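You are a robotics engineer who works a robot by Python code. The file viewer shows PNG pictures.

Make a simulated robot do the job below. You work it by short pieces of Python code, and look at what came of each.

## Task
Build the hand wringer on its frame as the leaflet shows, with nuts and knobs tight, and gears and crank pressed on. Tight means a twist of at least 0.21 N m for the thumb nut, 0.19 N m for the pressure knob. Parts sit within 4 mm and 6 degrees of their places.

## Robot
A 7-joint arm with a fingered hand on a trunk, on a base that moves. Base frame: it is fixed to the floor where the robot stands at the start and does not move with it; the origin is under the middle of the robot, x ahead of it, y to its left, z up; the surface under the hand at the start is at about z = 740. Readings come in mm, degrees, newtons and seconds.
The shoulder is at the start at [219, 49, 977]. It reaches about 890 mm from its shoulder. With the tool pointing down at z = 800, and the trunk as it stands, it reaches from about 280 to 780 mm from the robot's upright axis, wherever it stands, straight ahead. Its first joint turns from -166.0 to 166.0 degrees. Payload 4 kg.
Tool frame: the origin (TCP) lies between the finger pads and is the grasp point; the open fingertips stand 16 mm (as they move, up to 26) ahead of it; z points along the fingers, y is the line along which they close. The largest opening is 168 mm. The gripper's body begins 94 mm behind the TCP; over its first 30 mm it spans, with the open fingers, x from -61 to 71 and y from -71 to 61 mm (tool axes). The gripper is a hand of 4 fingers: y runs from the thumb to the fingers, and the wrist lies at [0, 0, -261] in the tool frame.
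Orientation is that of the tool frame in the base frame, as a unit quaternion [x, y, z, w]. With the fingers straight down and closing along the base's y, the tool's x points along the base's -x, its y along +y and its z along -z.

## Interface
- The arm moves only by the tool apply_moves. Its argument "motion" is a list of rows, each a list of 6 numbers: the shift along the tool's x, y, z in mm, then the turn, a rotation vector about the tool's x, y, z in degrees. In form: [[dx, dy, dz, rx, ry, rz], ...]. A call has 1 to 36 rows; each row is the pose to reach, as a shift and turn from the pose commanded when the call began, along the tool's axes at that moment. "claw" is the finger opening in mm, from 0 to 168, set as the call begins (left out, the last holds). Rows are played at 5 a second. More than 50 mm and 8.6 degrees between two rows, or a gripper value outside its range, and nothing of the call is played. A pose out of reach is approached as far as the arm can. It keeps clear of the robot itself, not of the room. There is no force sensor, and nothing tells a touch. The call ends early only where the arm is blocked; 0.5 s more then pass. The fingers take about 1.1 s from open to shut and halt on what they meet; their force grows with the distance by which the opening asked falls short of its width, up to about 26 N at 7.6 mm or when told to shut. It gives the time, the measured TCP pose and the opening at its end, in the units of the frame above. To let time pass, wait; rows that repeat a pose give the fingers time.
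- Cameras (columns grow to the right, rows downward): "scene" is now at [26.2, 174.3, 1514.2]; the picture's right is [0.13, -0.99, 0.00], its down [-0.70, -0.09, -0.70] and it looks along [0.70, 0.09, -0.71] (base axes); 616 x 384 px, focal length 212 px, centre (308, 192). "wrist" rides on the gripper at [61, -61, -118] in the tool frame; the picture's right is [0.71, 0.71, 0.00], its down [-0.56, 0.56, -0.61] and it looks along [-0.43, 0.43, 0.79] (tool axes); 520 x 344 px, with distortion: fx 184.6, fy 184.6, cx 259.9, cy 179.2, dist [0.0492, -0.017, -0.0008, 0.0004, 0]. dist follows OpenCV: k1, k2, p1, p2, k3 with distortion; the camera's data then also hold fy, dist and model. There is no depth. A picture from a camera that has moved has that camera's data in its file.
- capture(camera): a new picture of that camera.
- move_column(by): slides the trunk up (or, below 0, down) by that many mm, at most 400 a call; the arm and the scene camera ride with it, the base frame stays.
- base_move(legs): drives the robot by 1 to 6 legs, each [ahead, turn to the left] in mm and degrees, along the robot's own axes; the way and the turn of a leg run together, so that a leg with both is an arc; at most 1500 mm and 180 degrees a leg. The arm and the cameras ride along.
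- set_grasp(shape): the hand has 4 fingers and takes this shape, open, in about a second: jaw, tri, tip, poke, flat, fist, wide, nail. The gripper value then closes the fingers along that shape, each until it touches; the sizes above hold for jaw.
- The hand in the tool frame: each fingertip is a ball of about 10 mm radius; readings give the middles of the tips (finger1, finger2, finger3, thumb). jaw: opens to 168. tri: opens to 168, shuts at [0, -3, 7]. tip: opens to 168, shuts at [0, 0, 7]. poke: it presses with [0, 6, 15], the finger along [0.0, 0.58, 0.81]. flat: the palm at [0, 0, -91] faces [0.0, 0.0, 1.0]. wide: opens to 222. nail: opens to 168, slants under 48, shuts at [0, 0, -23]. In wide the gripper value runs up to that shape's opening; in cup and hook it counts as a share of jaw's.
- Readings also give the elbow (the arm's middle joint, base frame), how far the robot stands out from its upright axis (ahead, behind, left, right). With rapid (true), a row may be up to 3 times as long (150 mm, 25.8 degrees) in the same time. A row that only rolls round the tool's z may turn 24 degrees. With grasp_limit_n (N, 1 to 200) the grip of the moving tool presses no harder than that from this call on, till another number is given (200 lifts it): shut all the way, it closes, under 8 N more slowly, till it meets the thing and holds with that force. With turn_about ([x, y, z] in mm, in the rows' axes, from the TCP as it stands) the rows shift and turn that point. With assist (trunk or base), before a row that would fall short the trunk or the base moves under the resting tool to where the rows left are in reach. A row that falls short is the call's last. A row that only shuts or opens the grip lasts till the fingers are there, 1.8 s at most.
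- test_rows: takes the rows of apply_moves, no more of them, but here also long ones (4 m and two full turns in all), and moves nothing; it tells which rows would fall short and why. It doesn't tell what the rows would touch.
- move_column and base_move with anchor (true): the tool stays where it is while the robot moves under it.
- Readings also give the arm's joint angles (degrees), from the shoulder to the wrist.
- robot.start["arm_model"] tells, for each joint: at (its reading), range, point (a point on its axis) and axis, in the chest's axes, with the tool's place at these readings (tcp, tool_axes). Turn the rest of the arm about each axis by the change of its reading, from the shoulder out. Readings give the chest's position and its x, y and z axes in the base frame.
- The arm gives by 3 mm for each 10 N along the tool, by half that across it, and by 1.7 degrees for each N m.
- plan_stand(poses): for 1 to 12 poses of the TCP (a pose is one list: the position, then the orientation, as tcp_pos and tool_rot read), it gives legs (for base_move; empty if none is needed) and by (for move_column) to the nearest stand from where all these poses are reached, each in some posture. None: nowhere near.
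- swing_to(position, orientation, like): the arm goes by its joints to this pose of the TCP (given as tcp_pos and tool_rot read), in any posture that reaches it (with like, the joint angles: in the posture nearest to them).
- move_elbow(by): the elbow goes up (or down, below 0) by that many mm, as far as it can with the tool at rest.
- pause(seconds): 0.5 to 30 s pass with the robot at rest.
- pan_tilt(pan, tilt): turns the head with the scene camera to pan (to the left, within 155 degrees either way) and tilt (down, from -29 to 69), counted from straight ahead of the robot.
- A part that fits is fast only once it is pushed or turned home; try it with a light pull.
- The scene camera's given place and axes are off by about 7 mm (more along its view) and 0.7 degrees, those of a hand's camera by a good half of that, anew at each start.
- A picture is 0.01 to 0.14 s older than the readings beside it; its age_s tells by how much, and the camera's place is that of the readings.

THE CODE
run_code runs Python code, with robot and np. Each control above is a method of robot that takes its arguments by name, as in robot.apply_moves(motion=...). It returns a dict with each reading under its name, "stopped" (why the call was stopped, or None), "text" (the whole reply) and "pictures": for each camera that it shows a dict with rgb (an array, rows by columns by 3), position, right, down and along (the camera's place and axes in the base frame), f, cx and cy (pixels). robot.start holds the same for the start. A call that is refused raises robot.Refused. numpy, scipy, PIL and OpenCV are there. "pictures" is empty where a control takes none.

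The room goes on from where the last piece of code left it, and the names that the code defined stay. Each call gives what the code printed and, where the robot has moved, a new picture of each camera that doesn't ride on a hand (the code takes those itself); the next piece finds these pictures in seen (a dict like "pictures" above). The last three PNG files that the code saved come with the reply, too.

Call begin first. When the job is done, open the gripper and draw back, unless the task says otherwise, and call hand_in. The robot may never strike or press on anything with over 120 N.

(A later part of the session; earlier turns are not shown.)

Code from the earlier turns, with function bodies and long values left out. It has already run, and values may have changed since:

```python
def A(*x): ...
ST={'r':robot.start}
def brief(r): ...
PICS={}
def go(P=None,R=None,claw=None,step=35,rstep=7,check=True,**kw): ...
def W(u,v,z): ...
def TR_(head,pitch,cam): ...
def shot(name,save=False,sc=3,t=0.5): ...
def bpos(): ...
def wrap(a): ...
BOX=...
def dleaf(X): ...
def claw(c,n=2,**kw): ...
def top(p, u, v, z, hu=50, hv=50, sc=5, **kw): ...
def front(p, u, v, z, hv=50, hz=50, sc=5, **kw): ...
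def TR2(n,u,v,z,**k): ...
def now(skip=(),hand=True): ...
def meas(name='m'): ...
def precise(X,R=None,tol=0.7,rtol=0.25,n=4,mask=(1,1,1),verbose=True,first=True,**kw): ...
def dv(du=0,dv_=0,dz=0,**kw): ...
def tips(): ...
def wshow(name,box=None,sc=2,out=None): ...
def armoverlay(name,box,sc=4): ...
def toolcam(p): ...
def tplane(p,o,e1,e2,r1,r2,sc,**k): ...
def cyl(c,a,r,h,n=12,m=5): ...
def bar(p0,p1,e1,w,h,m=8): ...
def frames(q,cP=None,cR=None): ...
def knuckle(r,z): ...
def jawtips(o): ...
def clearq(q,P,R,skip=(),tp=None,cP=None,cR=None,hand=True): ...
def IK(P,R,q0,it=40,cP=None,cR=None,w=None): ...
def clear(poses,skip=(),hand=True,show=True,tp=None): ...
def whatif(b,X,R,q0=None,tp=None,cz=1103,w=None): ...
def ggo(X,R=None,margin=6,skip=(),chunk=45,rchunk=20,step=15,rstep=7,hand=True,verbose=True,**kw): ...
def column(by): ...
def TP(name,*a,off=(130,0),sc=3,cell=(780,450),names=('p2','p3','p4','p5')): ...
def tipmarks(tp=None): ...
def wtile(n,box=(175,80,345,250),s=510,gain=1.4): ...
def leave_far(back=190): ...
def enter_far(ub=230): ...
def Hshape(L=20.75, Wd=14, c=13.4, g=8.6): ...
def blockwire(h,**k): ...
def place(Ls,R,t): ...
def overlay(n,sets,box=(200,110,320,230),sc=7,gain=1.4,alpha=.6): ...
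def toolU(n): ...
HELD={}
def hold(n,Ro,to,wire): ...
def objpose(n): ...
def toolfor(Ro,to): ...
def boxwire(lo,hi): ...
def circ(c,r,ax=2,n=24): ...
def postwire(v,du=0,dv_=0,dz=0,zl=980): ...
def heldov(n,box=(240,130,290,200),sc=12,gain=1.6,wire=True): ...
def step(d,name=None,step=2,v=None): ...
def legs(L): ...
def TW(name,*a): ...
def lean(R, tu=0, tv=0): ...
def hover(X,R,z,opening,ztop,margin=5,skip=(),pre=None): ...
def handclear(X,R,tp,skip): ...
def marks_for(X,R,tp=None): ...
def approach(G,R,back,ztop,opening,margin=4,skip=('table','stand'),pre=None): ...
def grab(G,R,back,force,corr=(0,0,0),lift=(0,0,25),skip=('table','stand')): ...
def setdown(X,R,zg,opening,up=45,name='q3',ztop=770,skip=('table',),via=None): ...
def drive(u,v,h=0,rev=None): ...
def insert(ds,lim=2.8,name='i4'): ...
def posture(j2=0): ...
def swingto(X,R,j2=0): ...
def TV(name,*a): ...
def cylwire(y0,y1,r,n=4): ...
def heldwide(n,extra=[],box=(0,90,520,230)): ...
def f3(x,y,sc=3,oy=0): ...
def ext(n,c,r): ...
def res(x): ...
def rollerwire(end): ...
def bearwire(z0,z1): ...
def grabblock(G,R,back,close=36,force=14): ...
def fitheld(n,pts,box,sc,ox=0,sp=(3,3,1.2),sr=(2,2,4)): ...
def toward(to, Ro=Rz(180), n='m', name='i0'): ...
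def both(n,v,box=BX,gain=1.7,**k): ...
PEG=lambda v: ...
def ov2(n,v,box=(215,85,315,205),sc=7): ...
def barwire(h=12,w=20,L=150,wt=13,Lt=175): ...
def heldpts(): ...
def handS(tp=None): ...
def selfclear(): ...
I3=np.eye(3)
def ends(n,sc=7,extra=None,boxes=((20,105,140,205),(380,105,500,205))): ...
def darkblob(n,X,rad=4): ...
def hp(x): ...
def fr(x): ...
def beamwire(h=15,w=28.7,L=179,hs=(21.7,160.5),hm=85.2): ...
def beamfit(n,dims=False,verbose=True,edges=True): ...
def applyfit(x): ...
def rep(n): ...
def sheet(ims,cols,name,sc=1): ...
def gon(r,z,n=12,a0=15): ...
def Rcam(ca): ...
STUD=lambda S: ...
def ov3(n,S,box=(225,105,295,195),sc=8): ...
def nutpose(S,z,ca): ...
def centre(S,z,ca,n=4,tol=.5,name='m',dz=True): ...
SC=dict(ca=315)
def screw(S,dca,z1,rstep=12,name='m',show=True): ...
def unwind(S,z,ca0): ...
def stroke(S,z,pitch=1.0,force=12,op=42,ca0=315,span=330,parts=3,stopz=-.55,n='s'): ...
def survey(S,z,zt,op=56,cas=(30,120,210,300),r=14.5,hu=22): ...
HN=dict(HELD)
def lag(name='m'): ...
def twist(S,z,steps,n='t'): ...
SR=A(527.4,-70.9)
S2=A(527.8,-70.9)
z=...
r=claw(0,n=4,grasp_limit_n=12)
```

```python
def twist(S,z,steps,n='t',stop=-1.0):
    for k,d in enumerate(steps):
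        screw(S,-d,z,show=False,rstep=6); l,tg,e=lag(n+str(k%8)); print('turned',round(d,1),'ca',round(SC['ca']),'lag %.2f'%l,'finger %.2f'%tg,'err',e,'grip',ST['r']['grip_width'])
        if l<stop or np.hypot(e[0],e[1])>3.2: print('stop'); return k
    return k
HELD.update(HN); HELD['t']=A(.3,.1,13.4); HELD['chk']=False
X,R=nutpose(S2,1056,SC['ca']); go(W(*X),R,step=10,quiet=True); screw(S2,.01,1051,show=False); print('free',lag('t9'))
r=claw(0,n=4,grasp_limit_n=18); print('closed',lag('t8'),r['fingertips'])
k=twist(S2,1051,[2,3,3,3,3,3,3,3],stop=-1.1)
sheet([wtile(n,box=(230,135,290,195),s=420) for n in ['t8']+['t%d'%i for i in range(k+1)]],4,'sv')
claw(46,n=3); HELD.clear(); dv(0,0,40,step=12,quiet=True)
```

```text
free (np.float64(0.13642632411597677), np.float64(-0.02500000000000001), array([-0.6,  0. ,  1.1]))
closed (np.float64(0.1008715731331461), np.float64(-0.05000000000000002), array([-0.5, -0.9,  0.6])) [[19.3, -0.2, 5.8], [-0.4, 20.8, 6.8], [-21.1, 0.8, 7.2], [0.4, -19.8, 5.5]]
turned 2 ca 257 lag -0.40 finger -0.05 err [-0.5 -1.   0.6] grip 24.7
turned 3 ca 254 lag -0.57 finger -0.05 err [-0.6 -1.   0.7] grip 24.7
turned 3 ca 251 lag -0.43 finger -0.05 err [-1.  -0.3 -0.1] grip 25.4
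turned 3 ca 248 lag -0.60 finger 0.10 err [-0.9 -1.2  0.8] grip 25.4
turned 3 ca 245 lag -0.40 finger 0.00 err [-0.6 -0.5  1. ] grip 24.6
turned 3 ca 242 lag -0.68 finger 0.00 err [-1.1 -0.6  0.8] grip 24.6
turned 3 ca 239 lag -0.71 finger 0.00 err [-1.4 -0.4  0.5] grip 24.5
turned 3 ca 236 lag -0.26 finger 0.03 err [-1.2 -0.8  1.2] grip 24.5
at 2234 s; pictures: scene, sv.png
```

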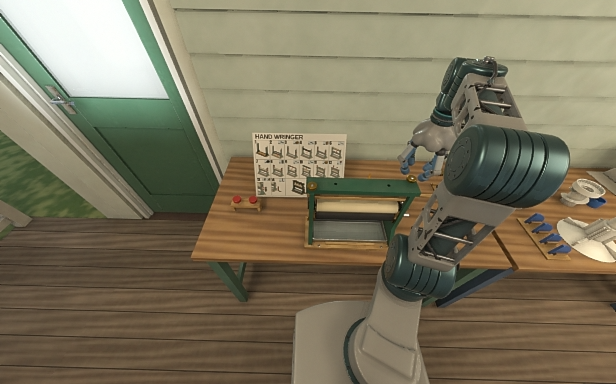

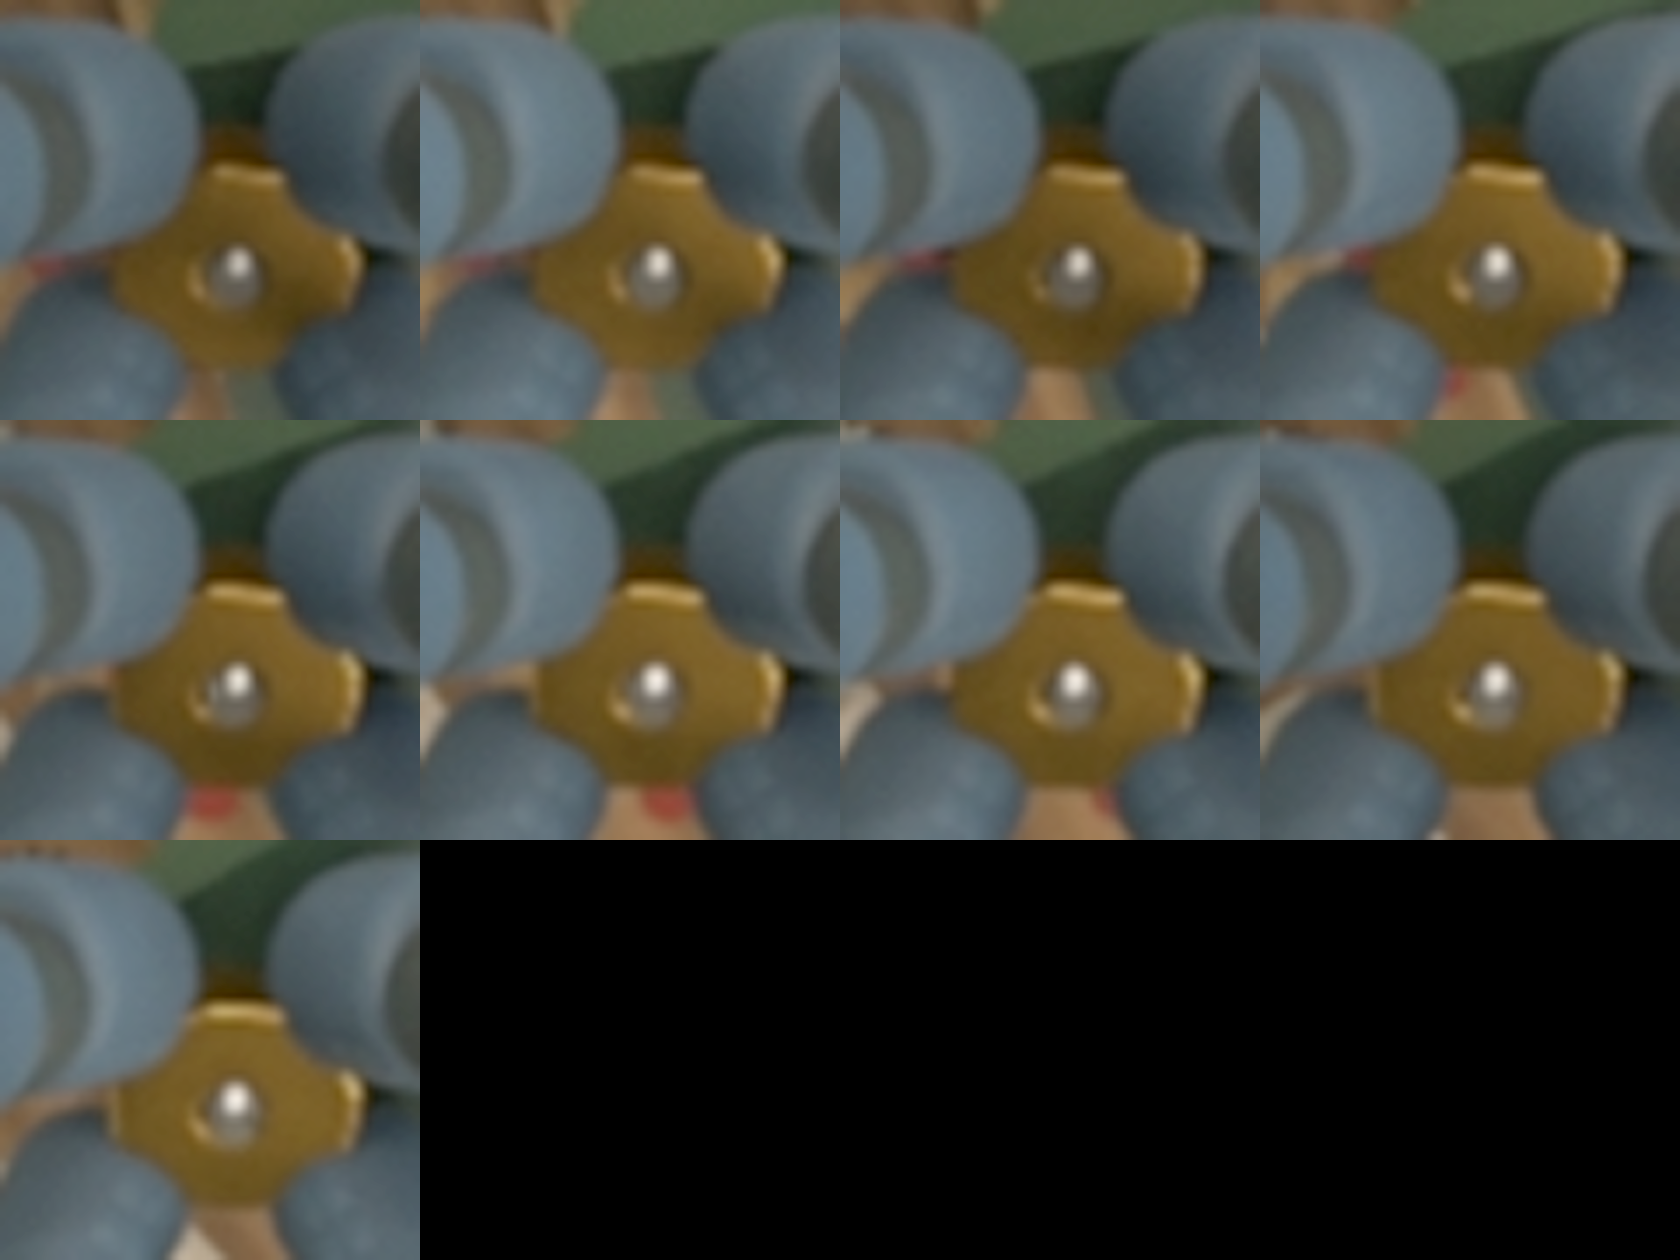

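```python
HELD.update(HN); HELD['t']=A(.3,.1,13.4); HELD['chk']=False
screw(S2,-12,1088,show=False)
X,R=nutpose(S2,1056,SC['ca']); go(W(*X),R,step=10,quiet=True); screw(S2,.01,1051,show=False); print('free',lag('t9'))
r=claw(0,n=4,grasp_limit_n=20); print('closed',lag('t8'),r['fingertips'])
k=twist(S2,1051,[3,4,4,4,4,4,4,4],stop=-.85)
sheet([wtile(n,box=(230,135,290,195),s=420) for n in ['t8']+['t%d'%i for i in range(k+1)]],4,'sv')
claw(46,n=3); HELD.clear(); dv(0,0,40,step=12,quiet=True)
```

```text
Traceback (most recent call last):
  File "code197", line 2, in <module>
    screw(S2,-12,1088,show=False)
    ~~~~~^^^^^^^^^^^^^^^^^^^^^^^^
  File "code177", line 8, in screw
    play(ps,quiet=True); SC['ca']=ca0+dca
    ~~~~^^^^^^^^^^^^^^^
  File "code3", line 25, in play
    r=robot.apply_moves(**a); upd(r)
Refused: row 1 steps farther than a row can; nothing moved
at 2234 s; pictures: scene
```

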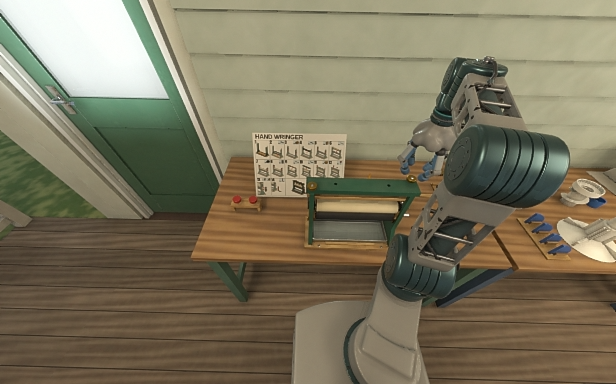

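```python
screw(S2,-12,1088,show=False,rstep=6)
X,R=nutpose(S2,1056,SC['ca']); go(W(*X),R,step=10,quiet=True); screw(S2,.01,1051,show=False); print('free',lag('t9'))
r=claw(0,n=4,grasp_limit_n=20); print('closed',lag('t8'),r['fingertips'])
k=twist(S2,1051,[3,4,4,4,4,4,4,4],stop=-.85)
sheet([wtile(n,box=(230,135,290,195),s=420) for n in ['t8']+['t%d'%i for i in range(k+1)]],4,'sv')
claw(46,n=3); HELD.clear(); dv(0,0,40,step=12,quiet=True)
```

```text
free (np.float64(-0.13509321838093125), np.float64(0.0), array([ 0. , -0.3,  1.4]))
closed (np.float64(-0.5090852424757675), np.float64(0.07499999999999998), array([0.4, 0.8, 1. ])) [[22.4, 0.3, 6.2], [0.1, 20.8, 5.5], [-20.0, -0.7, 6.3], [-0.6, -19.5, 4.7]]
turned 3 ca 221 lag -0.54 finger 0.07 err [1.5 0.5 0.9] grip 27.7
turned 4 ca 217 lag -0.62 finger 0.07 err [ 0.6 -0.1  1.1] grip 27.6
turned 4 ca 213 lag -0.49 finger 0.07 err [ 1.3 -0.1  1. ] grip 27.3
turned 4 ca 209 lag -0.54 finger 0.10 err [0.8 0.4 0.8] grip 27.3
turned 4 ca 205 lag -0.79 finger 0.10 err [ 1.3 -0.4  0.8] grip 27.2
turned 4 ca 201 lag -0.69 finger 0.10 err [ 1.1 -0.2  1.8] grip 27.2
turned 4 ca 197 lag -0.90 finger 0.10 err [ 0.6 -0.   1.4] grip 27.2
stop
at 2252 s; pictures: scene, sv.png
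```

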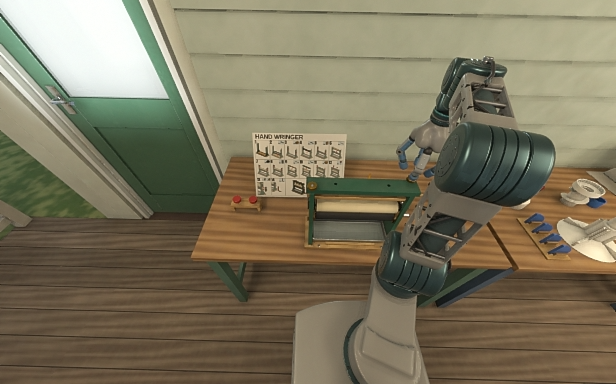

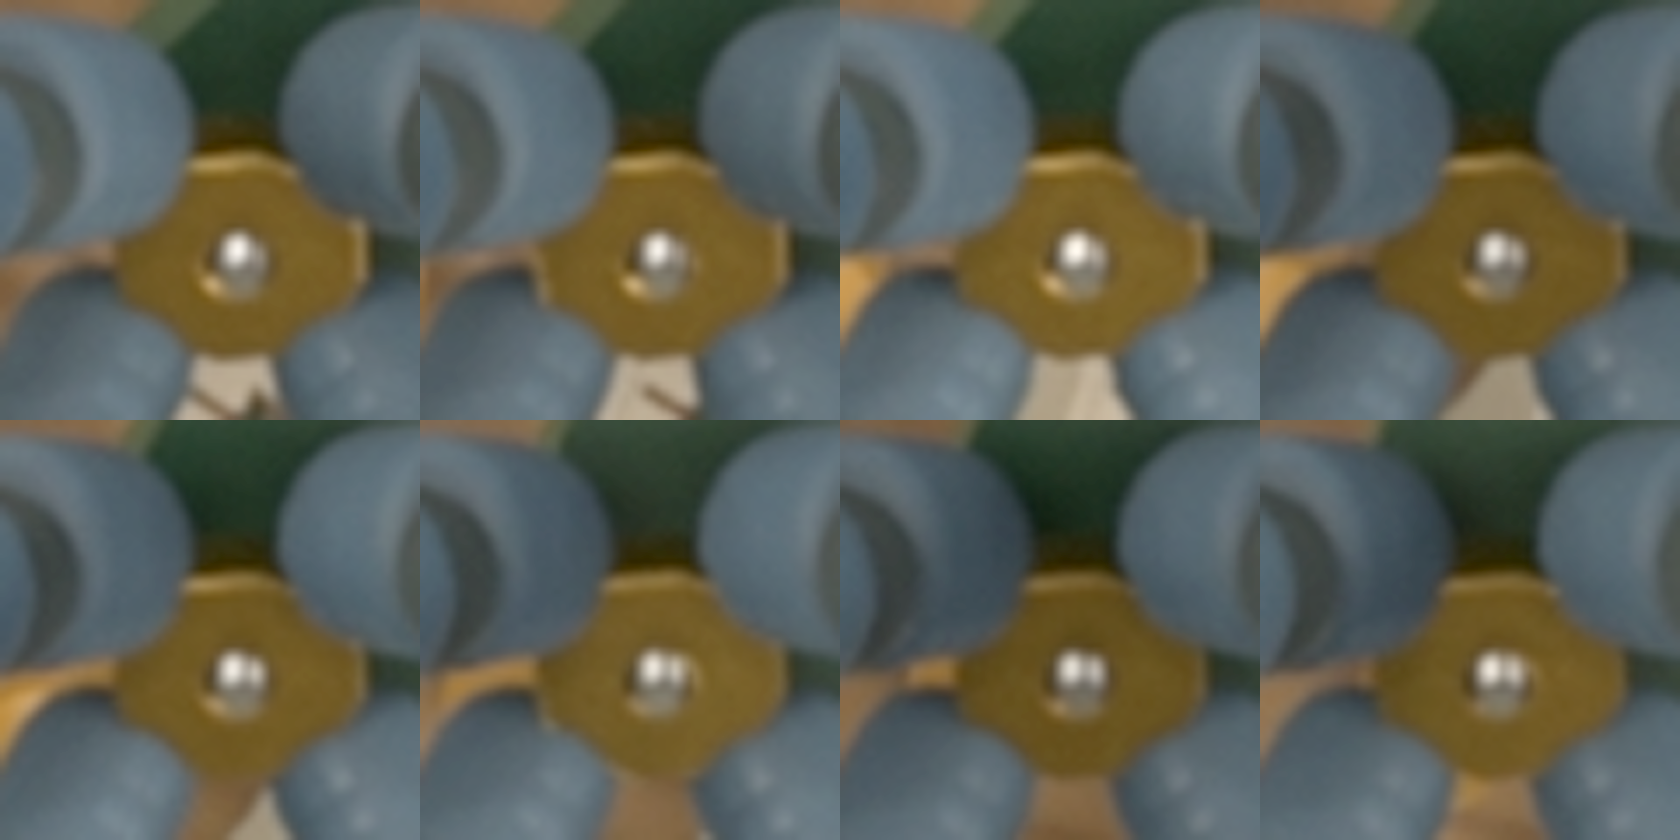

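```python
ggo((500,-40,1120),TR_(0,80,190),chunk=60,step=20,margin=10,verbose=False)
u0,v0,h0=bpos()
swingto((u0+440,v0,1130),TR_(h0,80,180))
drive(35,260,0,rev=False)
claw(70,grasp_limit_n=200)
ggo((520,480,1100),TR_(10,80,180),chunk=80,step=25,margin=10,verbose=False)
ggo((600,540,920),Rcam(180),chunk=80,step=25,margin=10); shot('k0')
ggo((560,540,830),TR_(0,75,180),chunk=80,step=25,margin=8); shot('k1')
sheet([top('k0',630,540,805,60,80,5,gain=1.3),wtile('k1',box=(160,110,360,290),s=800)],2,'sv')
```

```text
like [  1.  -0. -34. 120.  -1.  84. -45.] 0.1 clear 41
t 2254.0 tcp [ 418.6  201.  1128.9] err [-1.2 -0.4 -1.1] rot err 0.1 grip 47.3 J [-0.4, 2.8, -34.0, 119.7, -3.3, 84.3, -44.1] 
t 2264.1 tcp [ 403.   351.7 1128.9] err [ 0.5  0.4 -0.6] rot err 0.2 grip 47.3 J [-0.1, 2.5, -33.7, 119.7, -3.5, 84.0, -44.0] 
stand [ 38.6 257.2  -1.3]
clear [('knobs', (92, 'tip', 0)), ('leaf', (132, 'tip', 0)), ('nutL', (152, 'shoulder', 0)), ('beamF', (159, 'shoulder', 0))] q [-33.   3.  27.  97.   0.  56. -17.] ikerr 0.0
clear [('knobs', (17, 'tip', 0)), ('table', (64, 'tip', 0)), ('leaf', (125, 'tip', 0)), ('stand', (129, 'tip', 0))] q [-39.   0.  26. 125.  10.  17. -12.] ikerr 0.0
at 2276 s; pictures: scene, sv.png
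```

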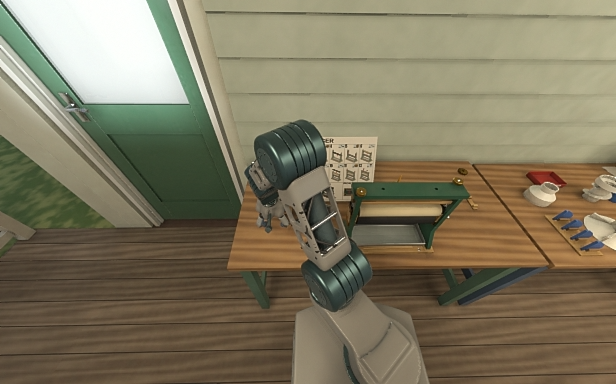

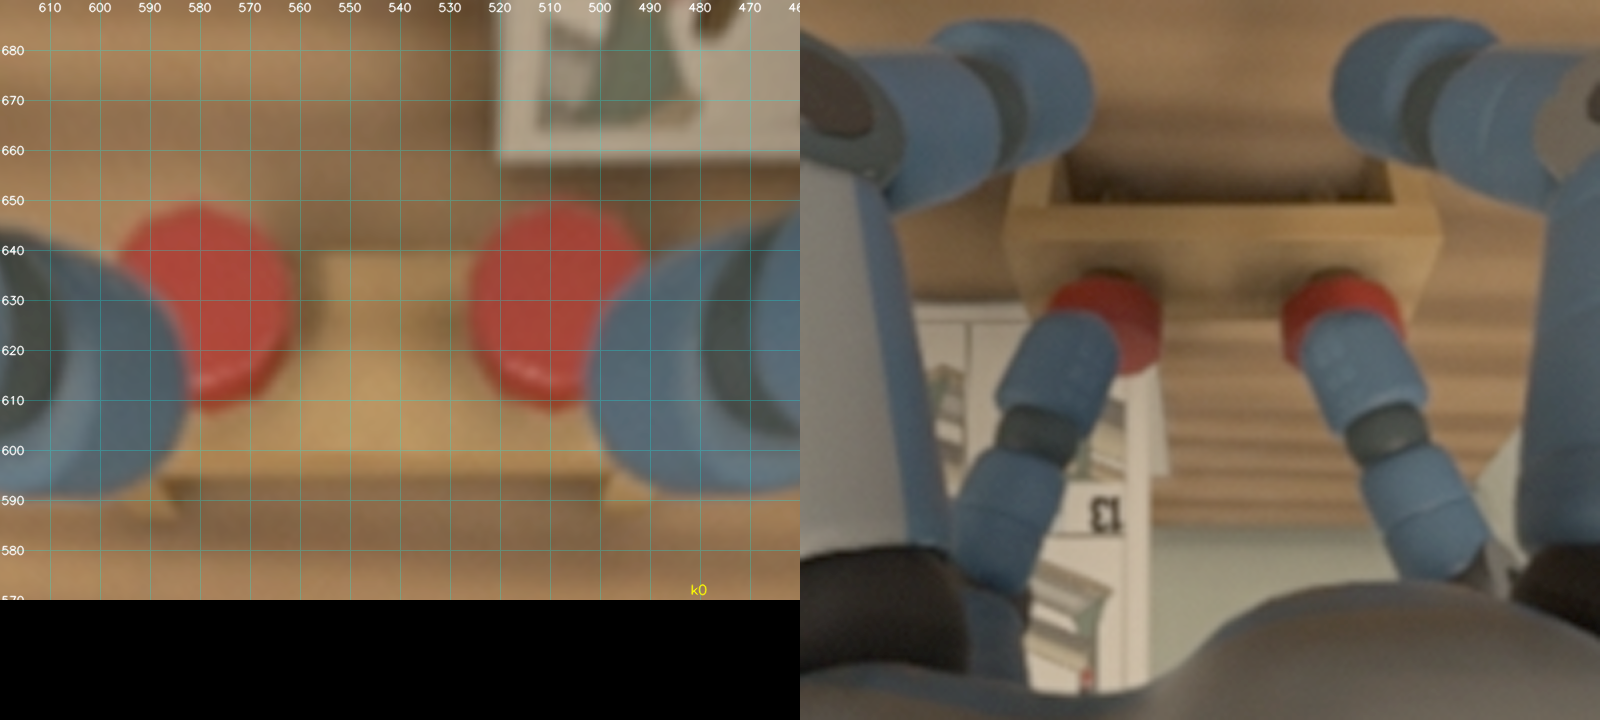

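```python
claw(90)
ggo((545,579,825),TR_(0,68,180),chunk=80,step=25,margin=8,verbose=False); shot('k1')
ggo((590,579,860),Rcam(180),chunk=80,step=25,margin=8,verbose=False)
ggo((630,579,848),Rcam(180),chunk=80,step=25,margin=8); shot('k2')
go(W(630,579,848),Rcam(90),rstep=15,quiet=True); shot('k3')
sheet([top(n,630,579,805,30,30,9,gain=1.3,grid=5) for n in('k2','k3')]+[front('k1',631,579,780,30,45,6,gain=1.5,grid=5)],3,'sv')
```

```text
clear [('knobs', (24, 'tip', 0)), ('leaf', (66, 'tip', 0)), ('table', (91, 'tip', 0)), ('stand', (95, 'tip', 0))] q [-34.   2.  44.  84.   0.  52. -14.] ikerr 0.0
at 2284 s; pictures: scene, sv.png
```

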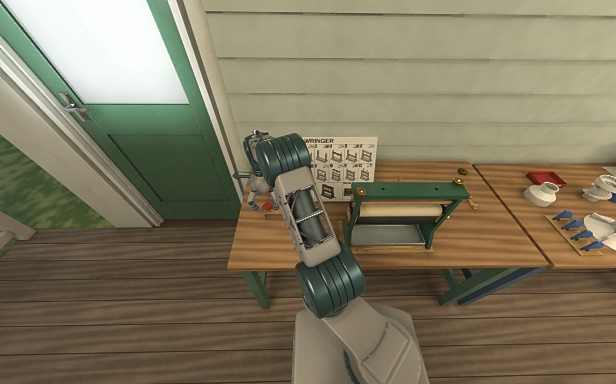

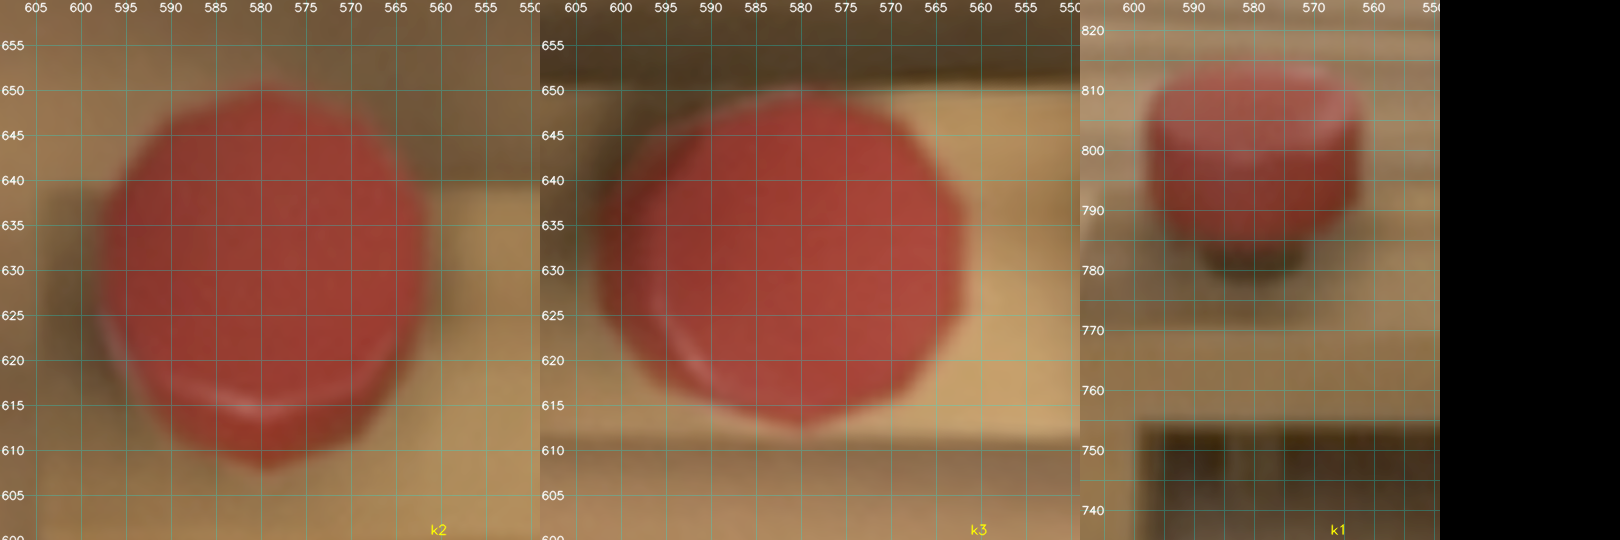

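```python
Rn=Rcam(180); G=(631.3,579.6,805)
go(W(G[0],G[1],845),Rn,rstep=15,quiet=True); claw(54,n=3)
dv(0,0,-34,step=7,quiet=True); precise(G,Rn,first=False,n=3,tol=0.5); shot('q0',t=0)
r=claw(0,n=5,grasp_limit_n=14); print(r['grip_width'],r['fingertips']); meas('q1'); print(tips())
dv(0,0,20,step=4,quiet=True); meas('q2'); dv(0,0,35,step=5,quiet=True); meas('q3'); print(ST['r']['grip_width'],ST['r']['fingertips'])
def knobwire(L=62): return [gon(19,L,10,0),gon(19,L-14,10,0),circ((0,0,L-23),9),circ((0,0,0),4)]
KNOB=knobwire(); hold('q1',I3,(631.3,579.6,806-62),KNOB); HELD['chk']=True; print(HELD['t'])
sheet([heldov(n,box=(220,115,300,200),sc=5.5) for n in('q0','q1','q2','q3')],4,'sv')
```

```text
at [632.9 580.1 804.8] err [ 1.6  0.5 -0.2] rot [0.04, -0.11, -0.1] iters 2 cmd off [ 0.7  0.2 -0.8]
33.9 [[25.5, -0.2, 6.3], [-0.2, 27.7, 5.7], [-24.9, 0.4, 6.2], [0.4, -24.8, 6.4]]
[[614.2 597.5 797.8]
 [652.1 599.  798.5]
 [650.2 562.2 797.9]
 [614.4 562.3 797.7]]
33.6 [[25.5, -0.2, 6.3], [-1.1, 26.0, 6.2], [-24.9, 0.4, 6.2], [0.4, -24.8, 6.4]]
[ 0.6 -1.6 60.7]
at 2297 s; pictures: scene, sv.png
```

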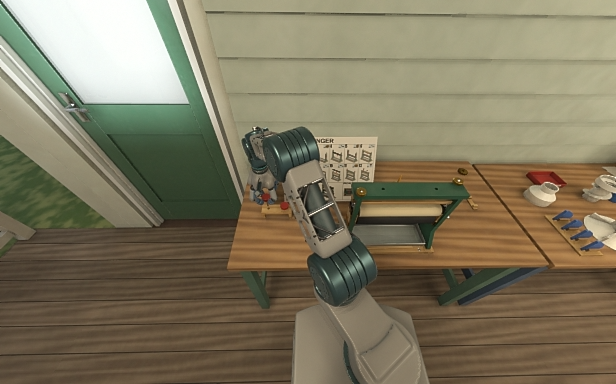

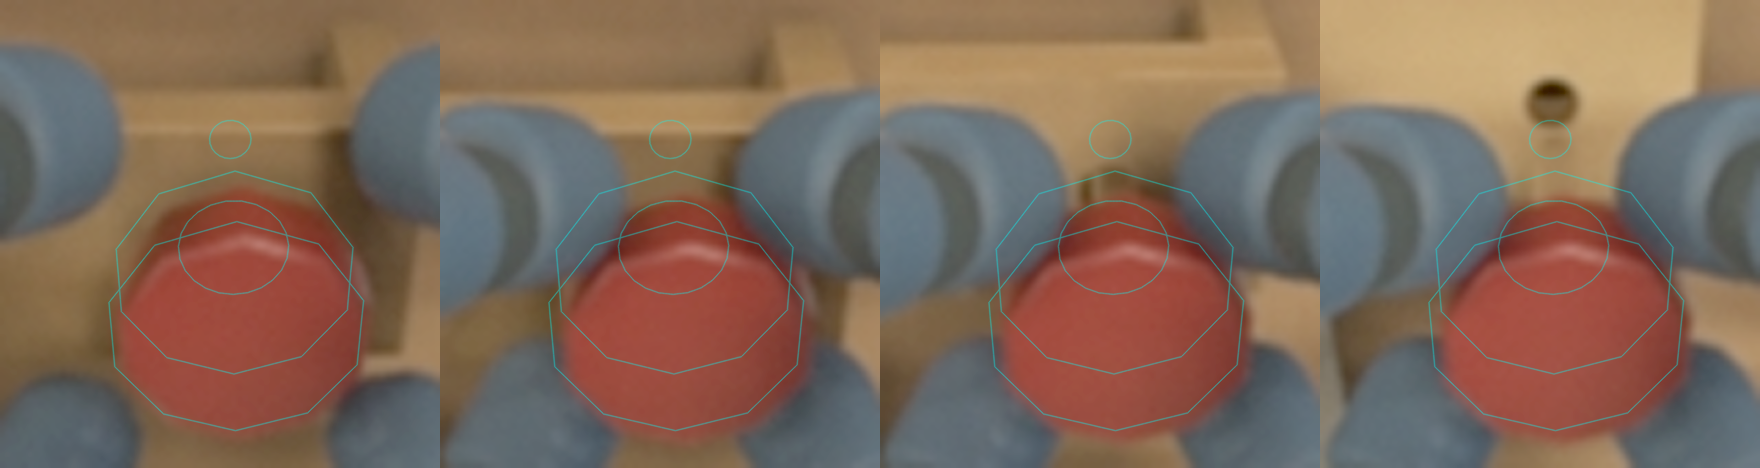

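```python
HELD['t']=A(.1,.55,60.7)
BOX['knobs']=((610,478,740),(656,615,785)); BOX['knob2']=((611,487,780),(651,528,808))
HL=A(506,174.2); HR=A(506,3.8)
ggo((610,520,1000),Rcam(180),chunk=80,step=25,margin=8,verbose=False)
ggo((590,330,1110),TR_(0,82,200),chunk=80,step=25,margin=8)
ggo((570,180,1128),TR_(0,80,200),chunk=80,step=25,margin=8)
ggo((500,175,1125),TR_(0,82,200),chunk=60,step=15,margin=8)
X,R=nutpose(HL,1054,200); ggo(X,R,step=8,margin=4); meas('n0')
HOLE=lambda S:[circ((S[0],S[1],1045.7),4.7)]
def ov4(n,S,box=(235,105,285,165),sc=11):
    Ro,to=objpose(n); print('obj',to)
    return overlay(n,[(place(HELD['wire'],Ro,to),(0,255,255)),(HOLE(S),(255,0,255))],box=box,sc=sc,gain=1.4,alpha=.3)
sheet([ov4('n0',HL)],1,'sv'); brief(ST['r'])
```

```text
clear [('beamF', (69, 'tip', 0)), ('nutL', (82, 'tip', 0)), ('upL', (88, 'tip', 0)), ('studL', (96, 'tip', 0))] q [-15.   6.  -6. 101.   5.  77. -62.] ikerr 0.1
clear [('beamF', (48, 'held', 0)), ('nutL', (74, 'tip', 0)), ('barF', (81, 'held', 0)), ('upL', (83, 'held', 0))] q [  5.  10. -11. 103. -15.  79. -66.] ikerr 0.1
clear [('beamF', (19, 'held', 0)), ('nutL', (56, 'tip', 0)), ('barF', (59, 'held', 0)), ('studL', (66, 'tip', 0))] q [  8.  13. -24. 114. -23.  82. -65.] ikerr 0.0
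clear [('beamF', (11, 'held', 0)), ('nutL', (50, 'tip', 0)), ('barF', (51, 'held', 0)), ('studL', (62, 'tip', 0))] q [  3.  13. -15. 108.  -5.  88. -78.] ikerr 0.2
obj [ 507.   175.6 1055.9]
t 2310.5 tcp [ 450.4  291.4 1116.6] err [1.6 0.5 1.9] rot err 0.3 grip 33.5 J [2.8, 12.2, -15.2, 107.8, -1.5, 87.5, -80.2]
at 2310 s; pictures: scene, sv.png
```

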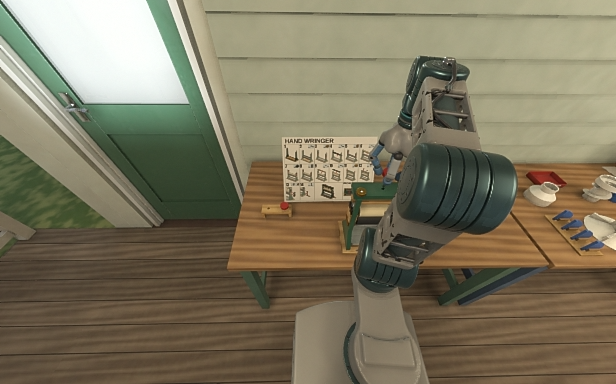

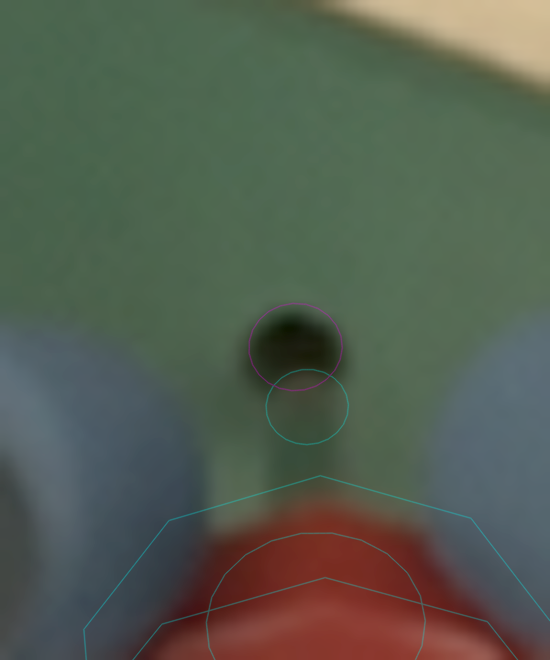

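```python
SC['ca']=200; screw(HL,.01,1052,show=False); unwind(HL,1052,270); centre(HL,1050,270,name='n1'); brief(ST['r'])
ok=insert([-2,-2,-2,-3,-4,-4,-4,-4,-3,-3,-3,-3,-2,-2,-2],lim=2.2,name='i0'); print(ST['r']['fingertips'])
sheet([ov4(n,HL,box=(225,105,295,195),sc=8) for n in('n1','i0')],2,'sv'); brief(ST['r'])
```

```text
obj [ 505.   174.6 1050.3] tilt [-0.08, 0.06, 0.23] iters 3
t 2317.0 tcp [ 448.7  291.6 1110.9] err [ 0.7 -0.1  0.2] rot err 0.2 grip 33.6 J [13.5, -6.5, -15.9, 109.5, 1.5, 86.5, -145.1] 
meas [ 506.   174.  1108.8] meas-cmd [ 0.8 -0.6  0.1] obj [ 505.5  174.3 1048.1] grip 33.6
meas [ 506.1  175.  1106.8] meas-cmd [0.9 0.4 0.1] obj [ 505.6  175.3 1046.1] grip 34.0
meas [ 506.2  174.7 1105.2] meas-cmd [0.9 0.1 0.5] obj [ 505.7  175.  1044.5] grip 34.1
meas [ 506.2  174.9 1102.1] meas-cmd [0.9 0.3 0.3] obj [ 505.6  175.1 1041.4] grip 34.2
meas [ 506.3  173.9 1098.4] meas-cmd [ 1.  -0.7  0.7] obj [ 505.7  174.2 1037.7] grip 34.3
meas [ 507.   174.8 1094.4] meas-cmd [1.8 0.2 0.7] obj [ 506.6  175.  1033.7] grip 33.9
meas [ 506.3  175.  1090.9] meas-cmd [1.  0.4 1.2] obj [ 505.7  175.2 1030.2] grip 33.8
meas [ 506.6  174.9 1087.2] meas-cmd [1.3 0.3 1.5] obj [ 506.   175.2 1026.5] grip 33.1
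meas [ 508.   174.7 1083. ] meas-cmd [2.8 0.1 0.2] obj [ 507.5  175.  1022.3] grip 33.1
meas [ 507.1  174.3 1080.8] meas-cmd [ 1.9 -0.4  1.1] obj [ 506.6  174.4 1020.1] grip 33.5
meas [ 505.9  174.7 1076.8] meas-cmd [0.6 0.1 0. ] obj [ 505.3  175.  1016.1] grip 33.5
meas [ 507.3  172.8 1075. ] meas-cmd [ 2.  -1.8  1.2] obj [ 506.8  173.1 1014.3] grip 33.7
meas [ 506.9  172.6 1074.9] meas-cmd [ 1.6 -2.   3.2] obj [ 506.5  172.9 1014.2] grip 33.7
resistance
[[26.4, -0.1, 5.6], [0.1, 25.5, 6.3], [-24.9, 0.4, 6.2], [0.4, -24.8, 6.4]]
obj [ 505.   174.6 1050.3]
obj [ 506.5  172.9 1014.2]
t 2336.8 tcp [ 450.7  289.7 1074. ] err [ 2.7 -2.   2.3] rot err 0.3 grip 33.7 J [13.8, -6.6, -15.7, 116.7, 0.1, 78.8, -143.8]
at 2337 s; pictures: scene, sv.png
```

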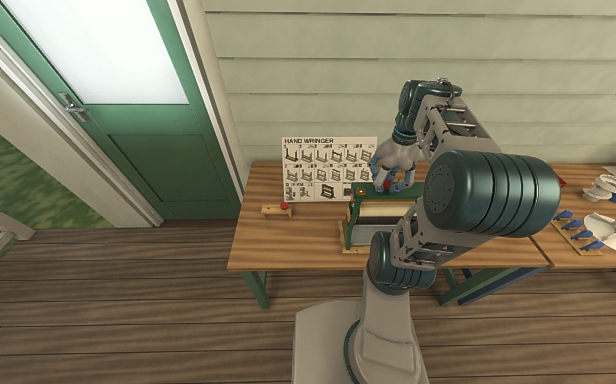

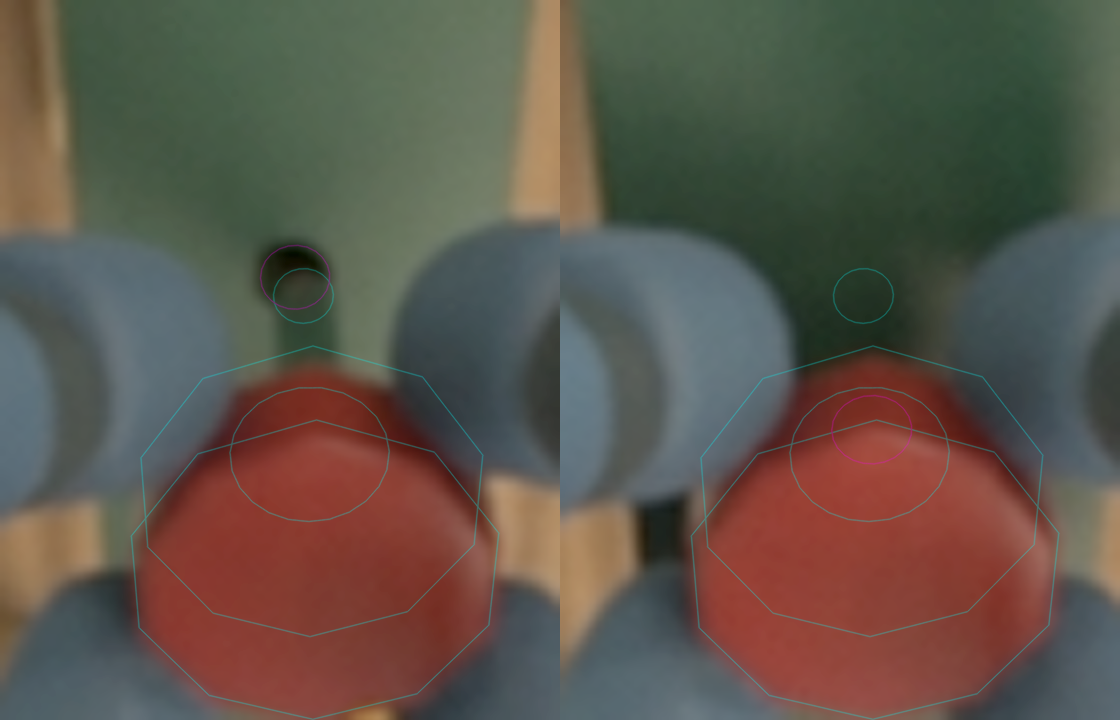

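```python
K1=A(506.2,174.2)
for k in range(4): screw(K1,-81,1012-.3*k,name='s%d'%k,rstep=14)
now(skip=('beamF','barF'))
step((0,0,2),'s3'); step((0,0,2.5),'s3')
sheet([ov4(n,HL,box=(225,115,295,205),sc=6) for n in('s0','s1','s2','s3')],4,'sv')
```

```text
ca 189 obj [ 506.3  173.9 1013.4] dz 1.4 rot [-0.1, -0.07, -0.18] grip 33.9 tang [-0.1, -0.1, -0.4, 0.4] J [1, 15, -15, 116, 0, 79, -71]
ca 108 obj [ 507.1  174.3 1012.7] dz 1.0 rot [0.01, -0.16, 0.27] grip 34.3 tang [-0.1, -0.1, -0.0, 0.4] J [-10, 32, -12, 114, 1, 78, 3]
ca 27 obj [ 506.7  174.3 1012.9] dz 1.5 rot [-0.32, -0.18, -0.02] grip 33.9 tang [-0.1, -0.3, 0.6, 0.4] J [-20, 46, -8, 110, 2, 78, 79]
ca -54 obj [ 506.5  173.4 1012.9] dz 1.8 rot [-0.13, -0.25, 0.34] grip 34.2 tang [-0.1, 0.8, 0.3, 0.4] J [-28, 57, -4, 106, -1, 78, 159]
clear [('nutL', (24, 'tip', 0)), ('studL', (38, 'tip', 0)), ('upL', (49, 'tip', 0)), ('roller2', (56, 'held', 0))] q [-27.  57.  -4. 105.  -1.  79. 159.] ikerr 0.0
meas [ 508.1  172.8 1073.4] meas-cmd [ 1.3 -1.4 -0.4] obj [ 507.3  173.1 1012.7] grip 34.2
meas [ 507.5  173.3 1073.3] meas-cmd [ 0.8 -0.9 -3. ] obj [ 506.8  173.2 1012.6] grip 33.4
obj [ 506.3  173.9 1013.4]
obj [ 507.1  174.3 1012.7]
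obj [ 506.7  174.3 1012.9]
obj [ 506.8  173.2 1012.6]
at 2349 s; pictures: scene, sv.png
```

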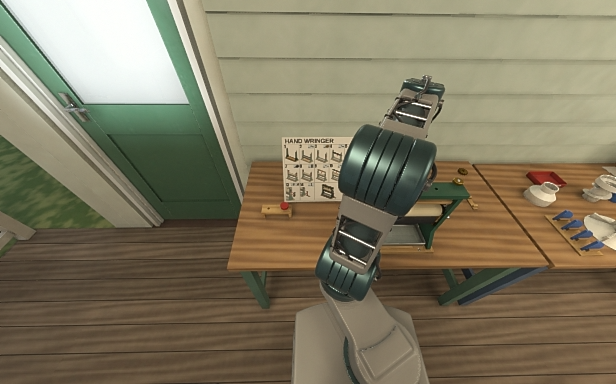

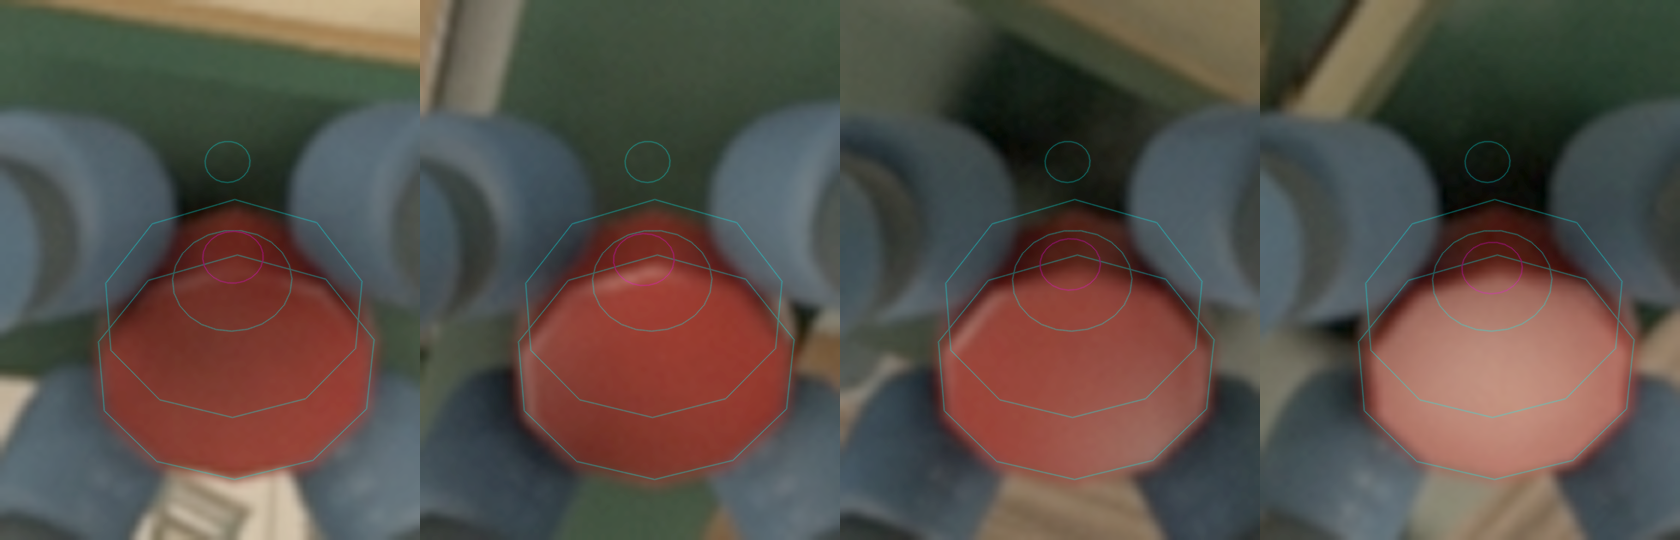

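```python
def stroke(S,z,pitch=1.0,force=20,op=52,ca0=270,span=324,parts=6,stopz=-.45,n='s'):
    screw(S,0.01,z,show=False); claw(op,n=3); unwind(S,z,ca0)
    Pm,Rm=meas('s9'); e=A(S[0],S[1],z)-objpose('s9')[1]
    r=claw(0,n=4,grasp_limit_n=force); out=[]; ok=True
    for k in range(parts):
        screw(S,-span/parts,z-pitch*span/360*(k+1)/parts,rstep=14,show=False); l,tg,e2=lag(n+str(k)); out.append((round(l,2),round(e2[2],1),round(float(np.hypot(*e2[:2])),1)))
        if l<stopz or np.hypot(*e2[:2])>3.5: ok=False; break
    print('z %.1f'%z,'grip',r['grip_width'],'ca',round(SC['ca']),'(lag,dz,side)',[tuple(map(float,o)) for o in out]); return ok
K1=A(506.6,173.9); z=1012
for i in range(4):
    if not stroke(K1,z,pitch=1.1): break
    z-=1.0
sheet([ov4(n,HL,box=(225,115,295,205),sc=6) for n in('s9','s0','s2','s5') if n in PICS],4,'sv')
```

```text
z 1012.0 grip 32.4 ca -54 (lag,dz,side) [(0.31, -0.4, 0.5), (0.39, -0.8, 1.0), (0.29, -0.5, 0.8), (0.22, -0.4, 0.6), (-0.12, -0.5, 0.4), (-0.28, 0.0, 1.2)]
z 1011.0 grip 34.2 ca -54 (lag,dz,side) [(0.15, -0.3, 0.5), (0.23, 0.0, 0.5), (0.04, -0.5, 0.5), (0.39, 0.6, 0.5), (0.06, -0.1, 1.0), (0.25, -0.0, 1.2)]
z 1010.0 grip 30.9 ca -54 (lag,dz,side) [(-0.24, -0.3, 1.5), (0.27, -0.8, 1.2), (0.22, -1.1, 1.4), (0.51, -0.7, 0.6), (0.01, -0.2, 0.1), (0.04, -1.7, 0.6)]
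z 1009.0 grip 30.6 ca 108 (lag,dz,side) [(-0.05, -0.5, 0.7), (0.07, 0.2, 0.4), (-1.19, 0.3, 0.8)]
obj [ 506.4  174.5 1009. ]
obj [ 507.   174.6 1008.3]
obj [ 506.1  174.6 1008.8]
obj [ 506.3  173.4 1007.3]
at 2424 s; pictures: scene, sv.png
```

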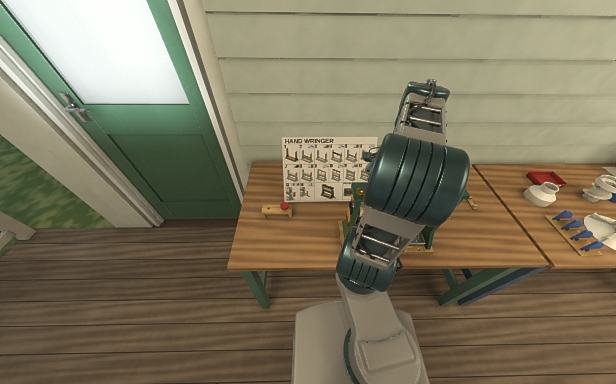

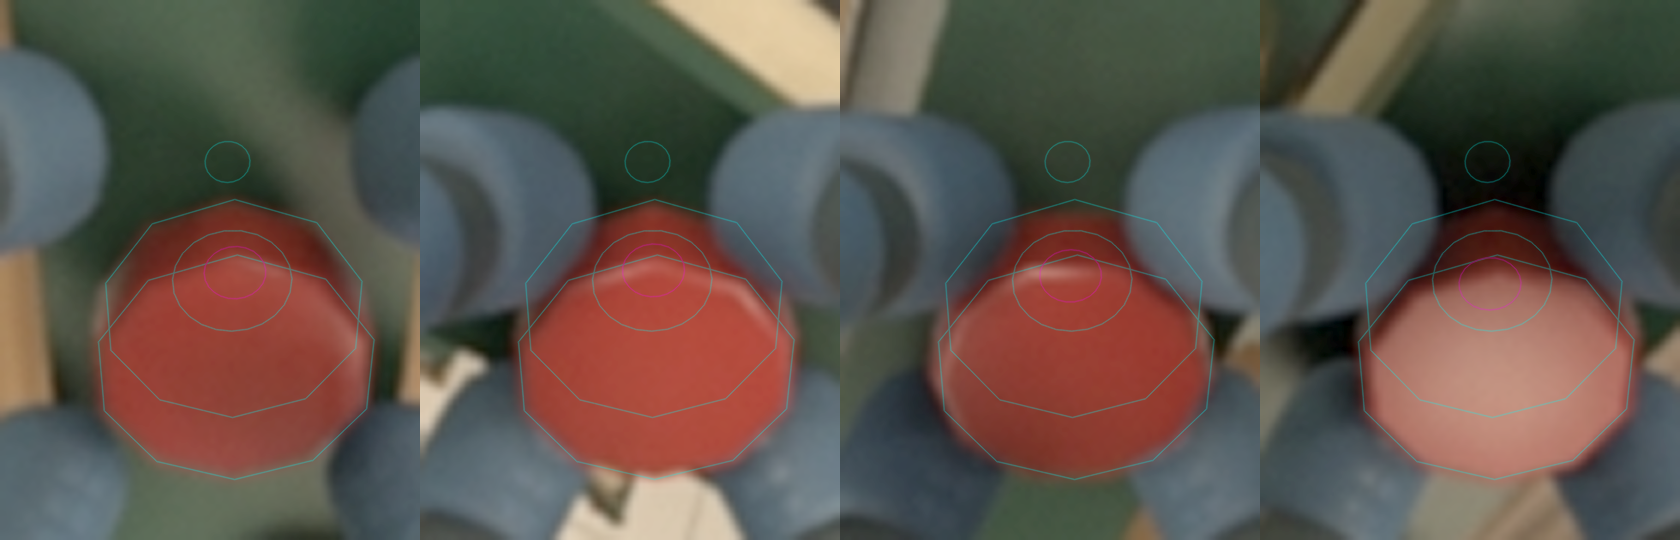

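```python
print(lag('t9'))
k=twist(K1,1008.6,[2,2,2],stop=-1.5)
claw(56,n=3); print('free',lag('t8')); HELD.clear(); dv(0,0,32,step=12,quiet=True)
BOX['knobL']=((487,155,1046),(526,193,1072))
go(W(506,176,1103),Rcam(190),rstep=15,quiet=True)
ggo((560,250,1115),TR_(0,82,180),chunk=60,step=20,margin=8,verbose=False)
ggo((600,430,1060),TR_(0,86,180),chunk=80,step=25,margin=8,verbose=False)
ggo((625,507,900),Rcam(180),chunk=80,step=25,margin=8,verbose=False)
ggo((631,507.5,848),Rcam(180),chunk=80,step=25,margin=8); shot('k2')
go(W(631,507.5,848),Rcam(100),rstep=15,quiet=True); shot('k3')
sheet([top(n,631,508,806,30,30,9,gain=1.3,grid=5) for n in('k2','k3')],2,'sv')
```

```text
(np.float64(-1.1832615541236748), np.float64(-0.3), array([-0.6,  0.6,  0.3]))
turned 2 ca 106 lag -1.56 finger -0.35 err [-0.3  1.   0.2] grip 31.3
stop
free (np.float64(-0.2319161548457249), np.float64(-0.25), array([-0.7,  0.7,  0.3]))
clear [('knob2', (25, 'tip', 0)), ('knobs', (46, 'tip', 0)), ('leaf', (73, 'tip', 0)), ('table', (91, 'tip', 0))] q [-30.   5.  38.  95.  -0.  47. -21.] ikerr 0.0
at 2443 s; pictures: scene, sv.png
```

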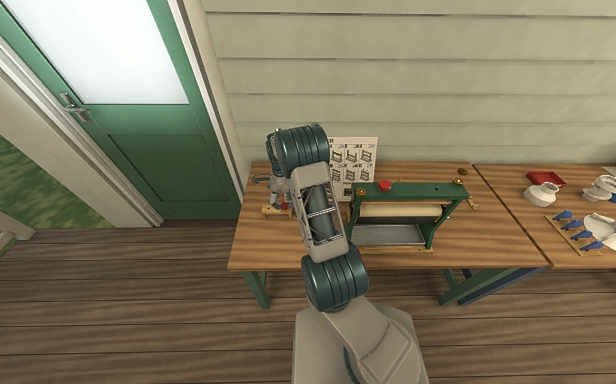

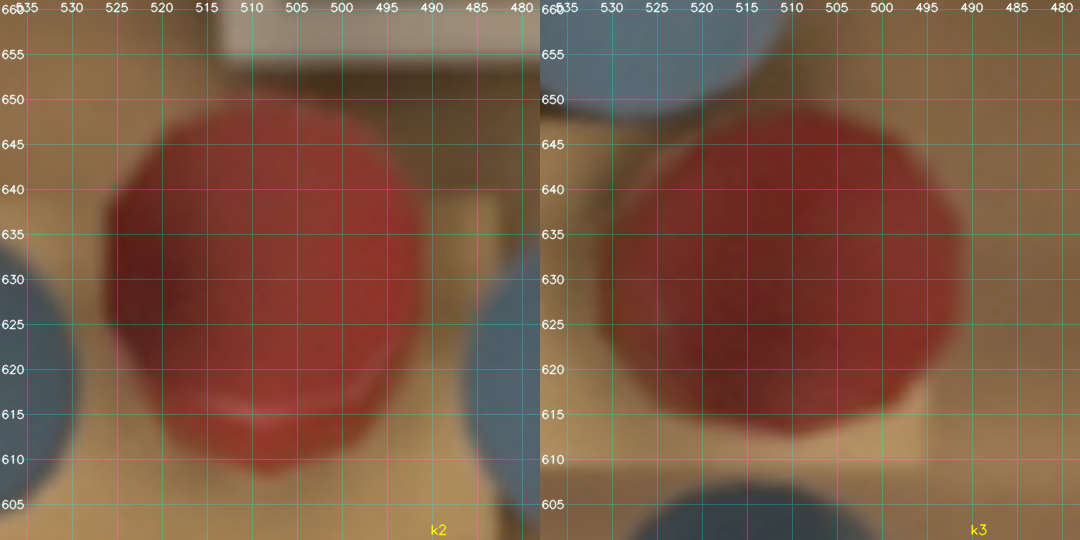

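```python
Rn=Rcam(180); G=(631.2,508.6,805)
go(W(G[0],G[1],845),Rn,rstep=15,quiet=True); claw(54,n=3)
dv(0,0,-34,step=7,quiet=True); precise(G,Rn,first=False,n=4,tol=0.6); shot('q0',t=0)
r=claw(0,n=5,grasp_limit_n=14); print(r['grip_width'],r['fingertips']); meas('q1')
dv(0,0,20,step=4,quiet=True); meas('q2'); dv(0,0,35,step=5,quiet=True); meas('q3'); print(ST['r']['grip_width'],ST['r']['fingertips'])
KNOB=[gon(18.5,62,10,0),gon(18.5,49,10,0),circ((0,0,39),9),circ((0,0,0),4)]
hold('q1',I3,(631.2,508.6,806-62),KNOB); HELD['chk']=True; print(HELD['t'])
sheet([heldov(n,box=(220,115,300,200),sc=5.5) for n in('q0','q1','q2','q3')],4,'sv')
```

```text
at [631.1 508.1 806. ] err [-0.1 -0.5  1. ] rot [-0.12, -0.07, 0.17] iters 3 cmd off [-0.6 -0.3  1.2]
33.1 [[24.7, 0.5, 5.5], [-0.6, 25.7, 5.7], [-26.9, 0.1, 5.9], [0.2, -25.1, 7.5]]
32.2 [[24.7, 0.5, 5.5], [-0.6, 25.7, 5.7], [-24.7, 0.5, 6.8], [0.2, -25.1, 7.5]]
[ 0.5  0.6 61.8]
at 2457 s; pictures: scene, sv.png
```

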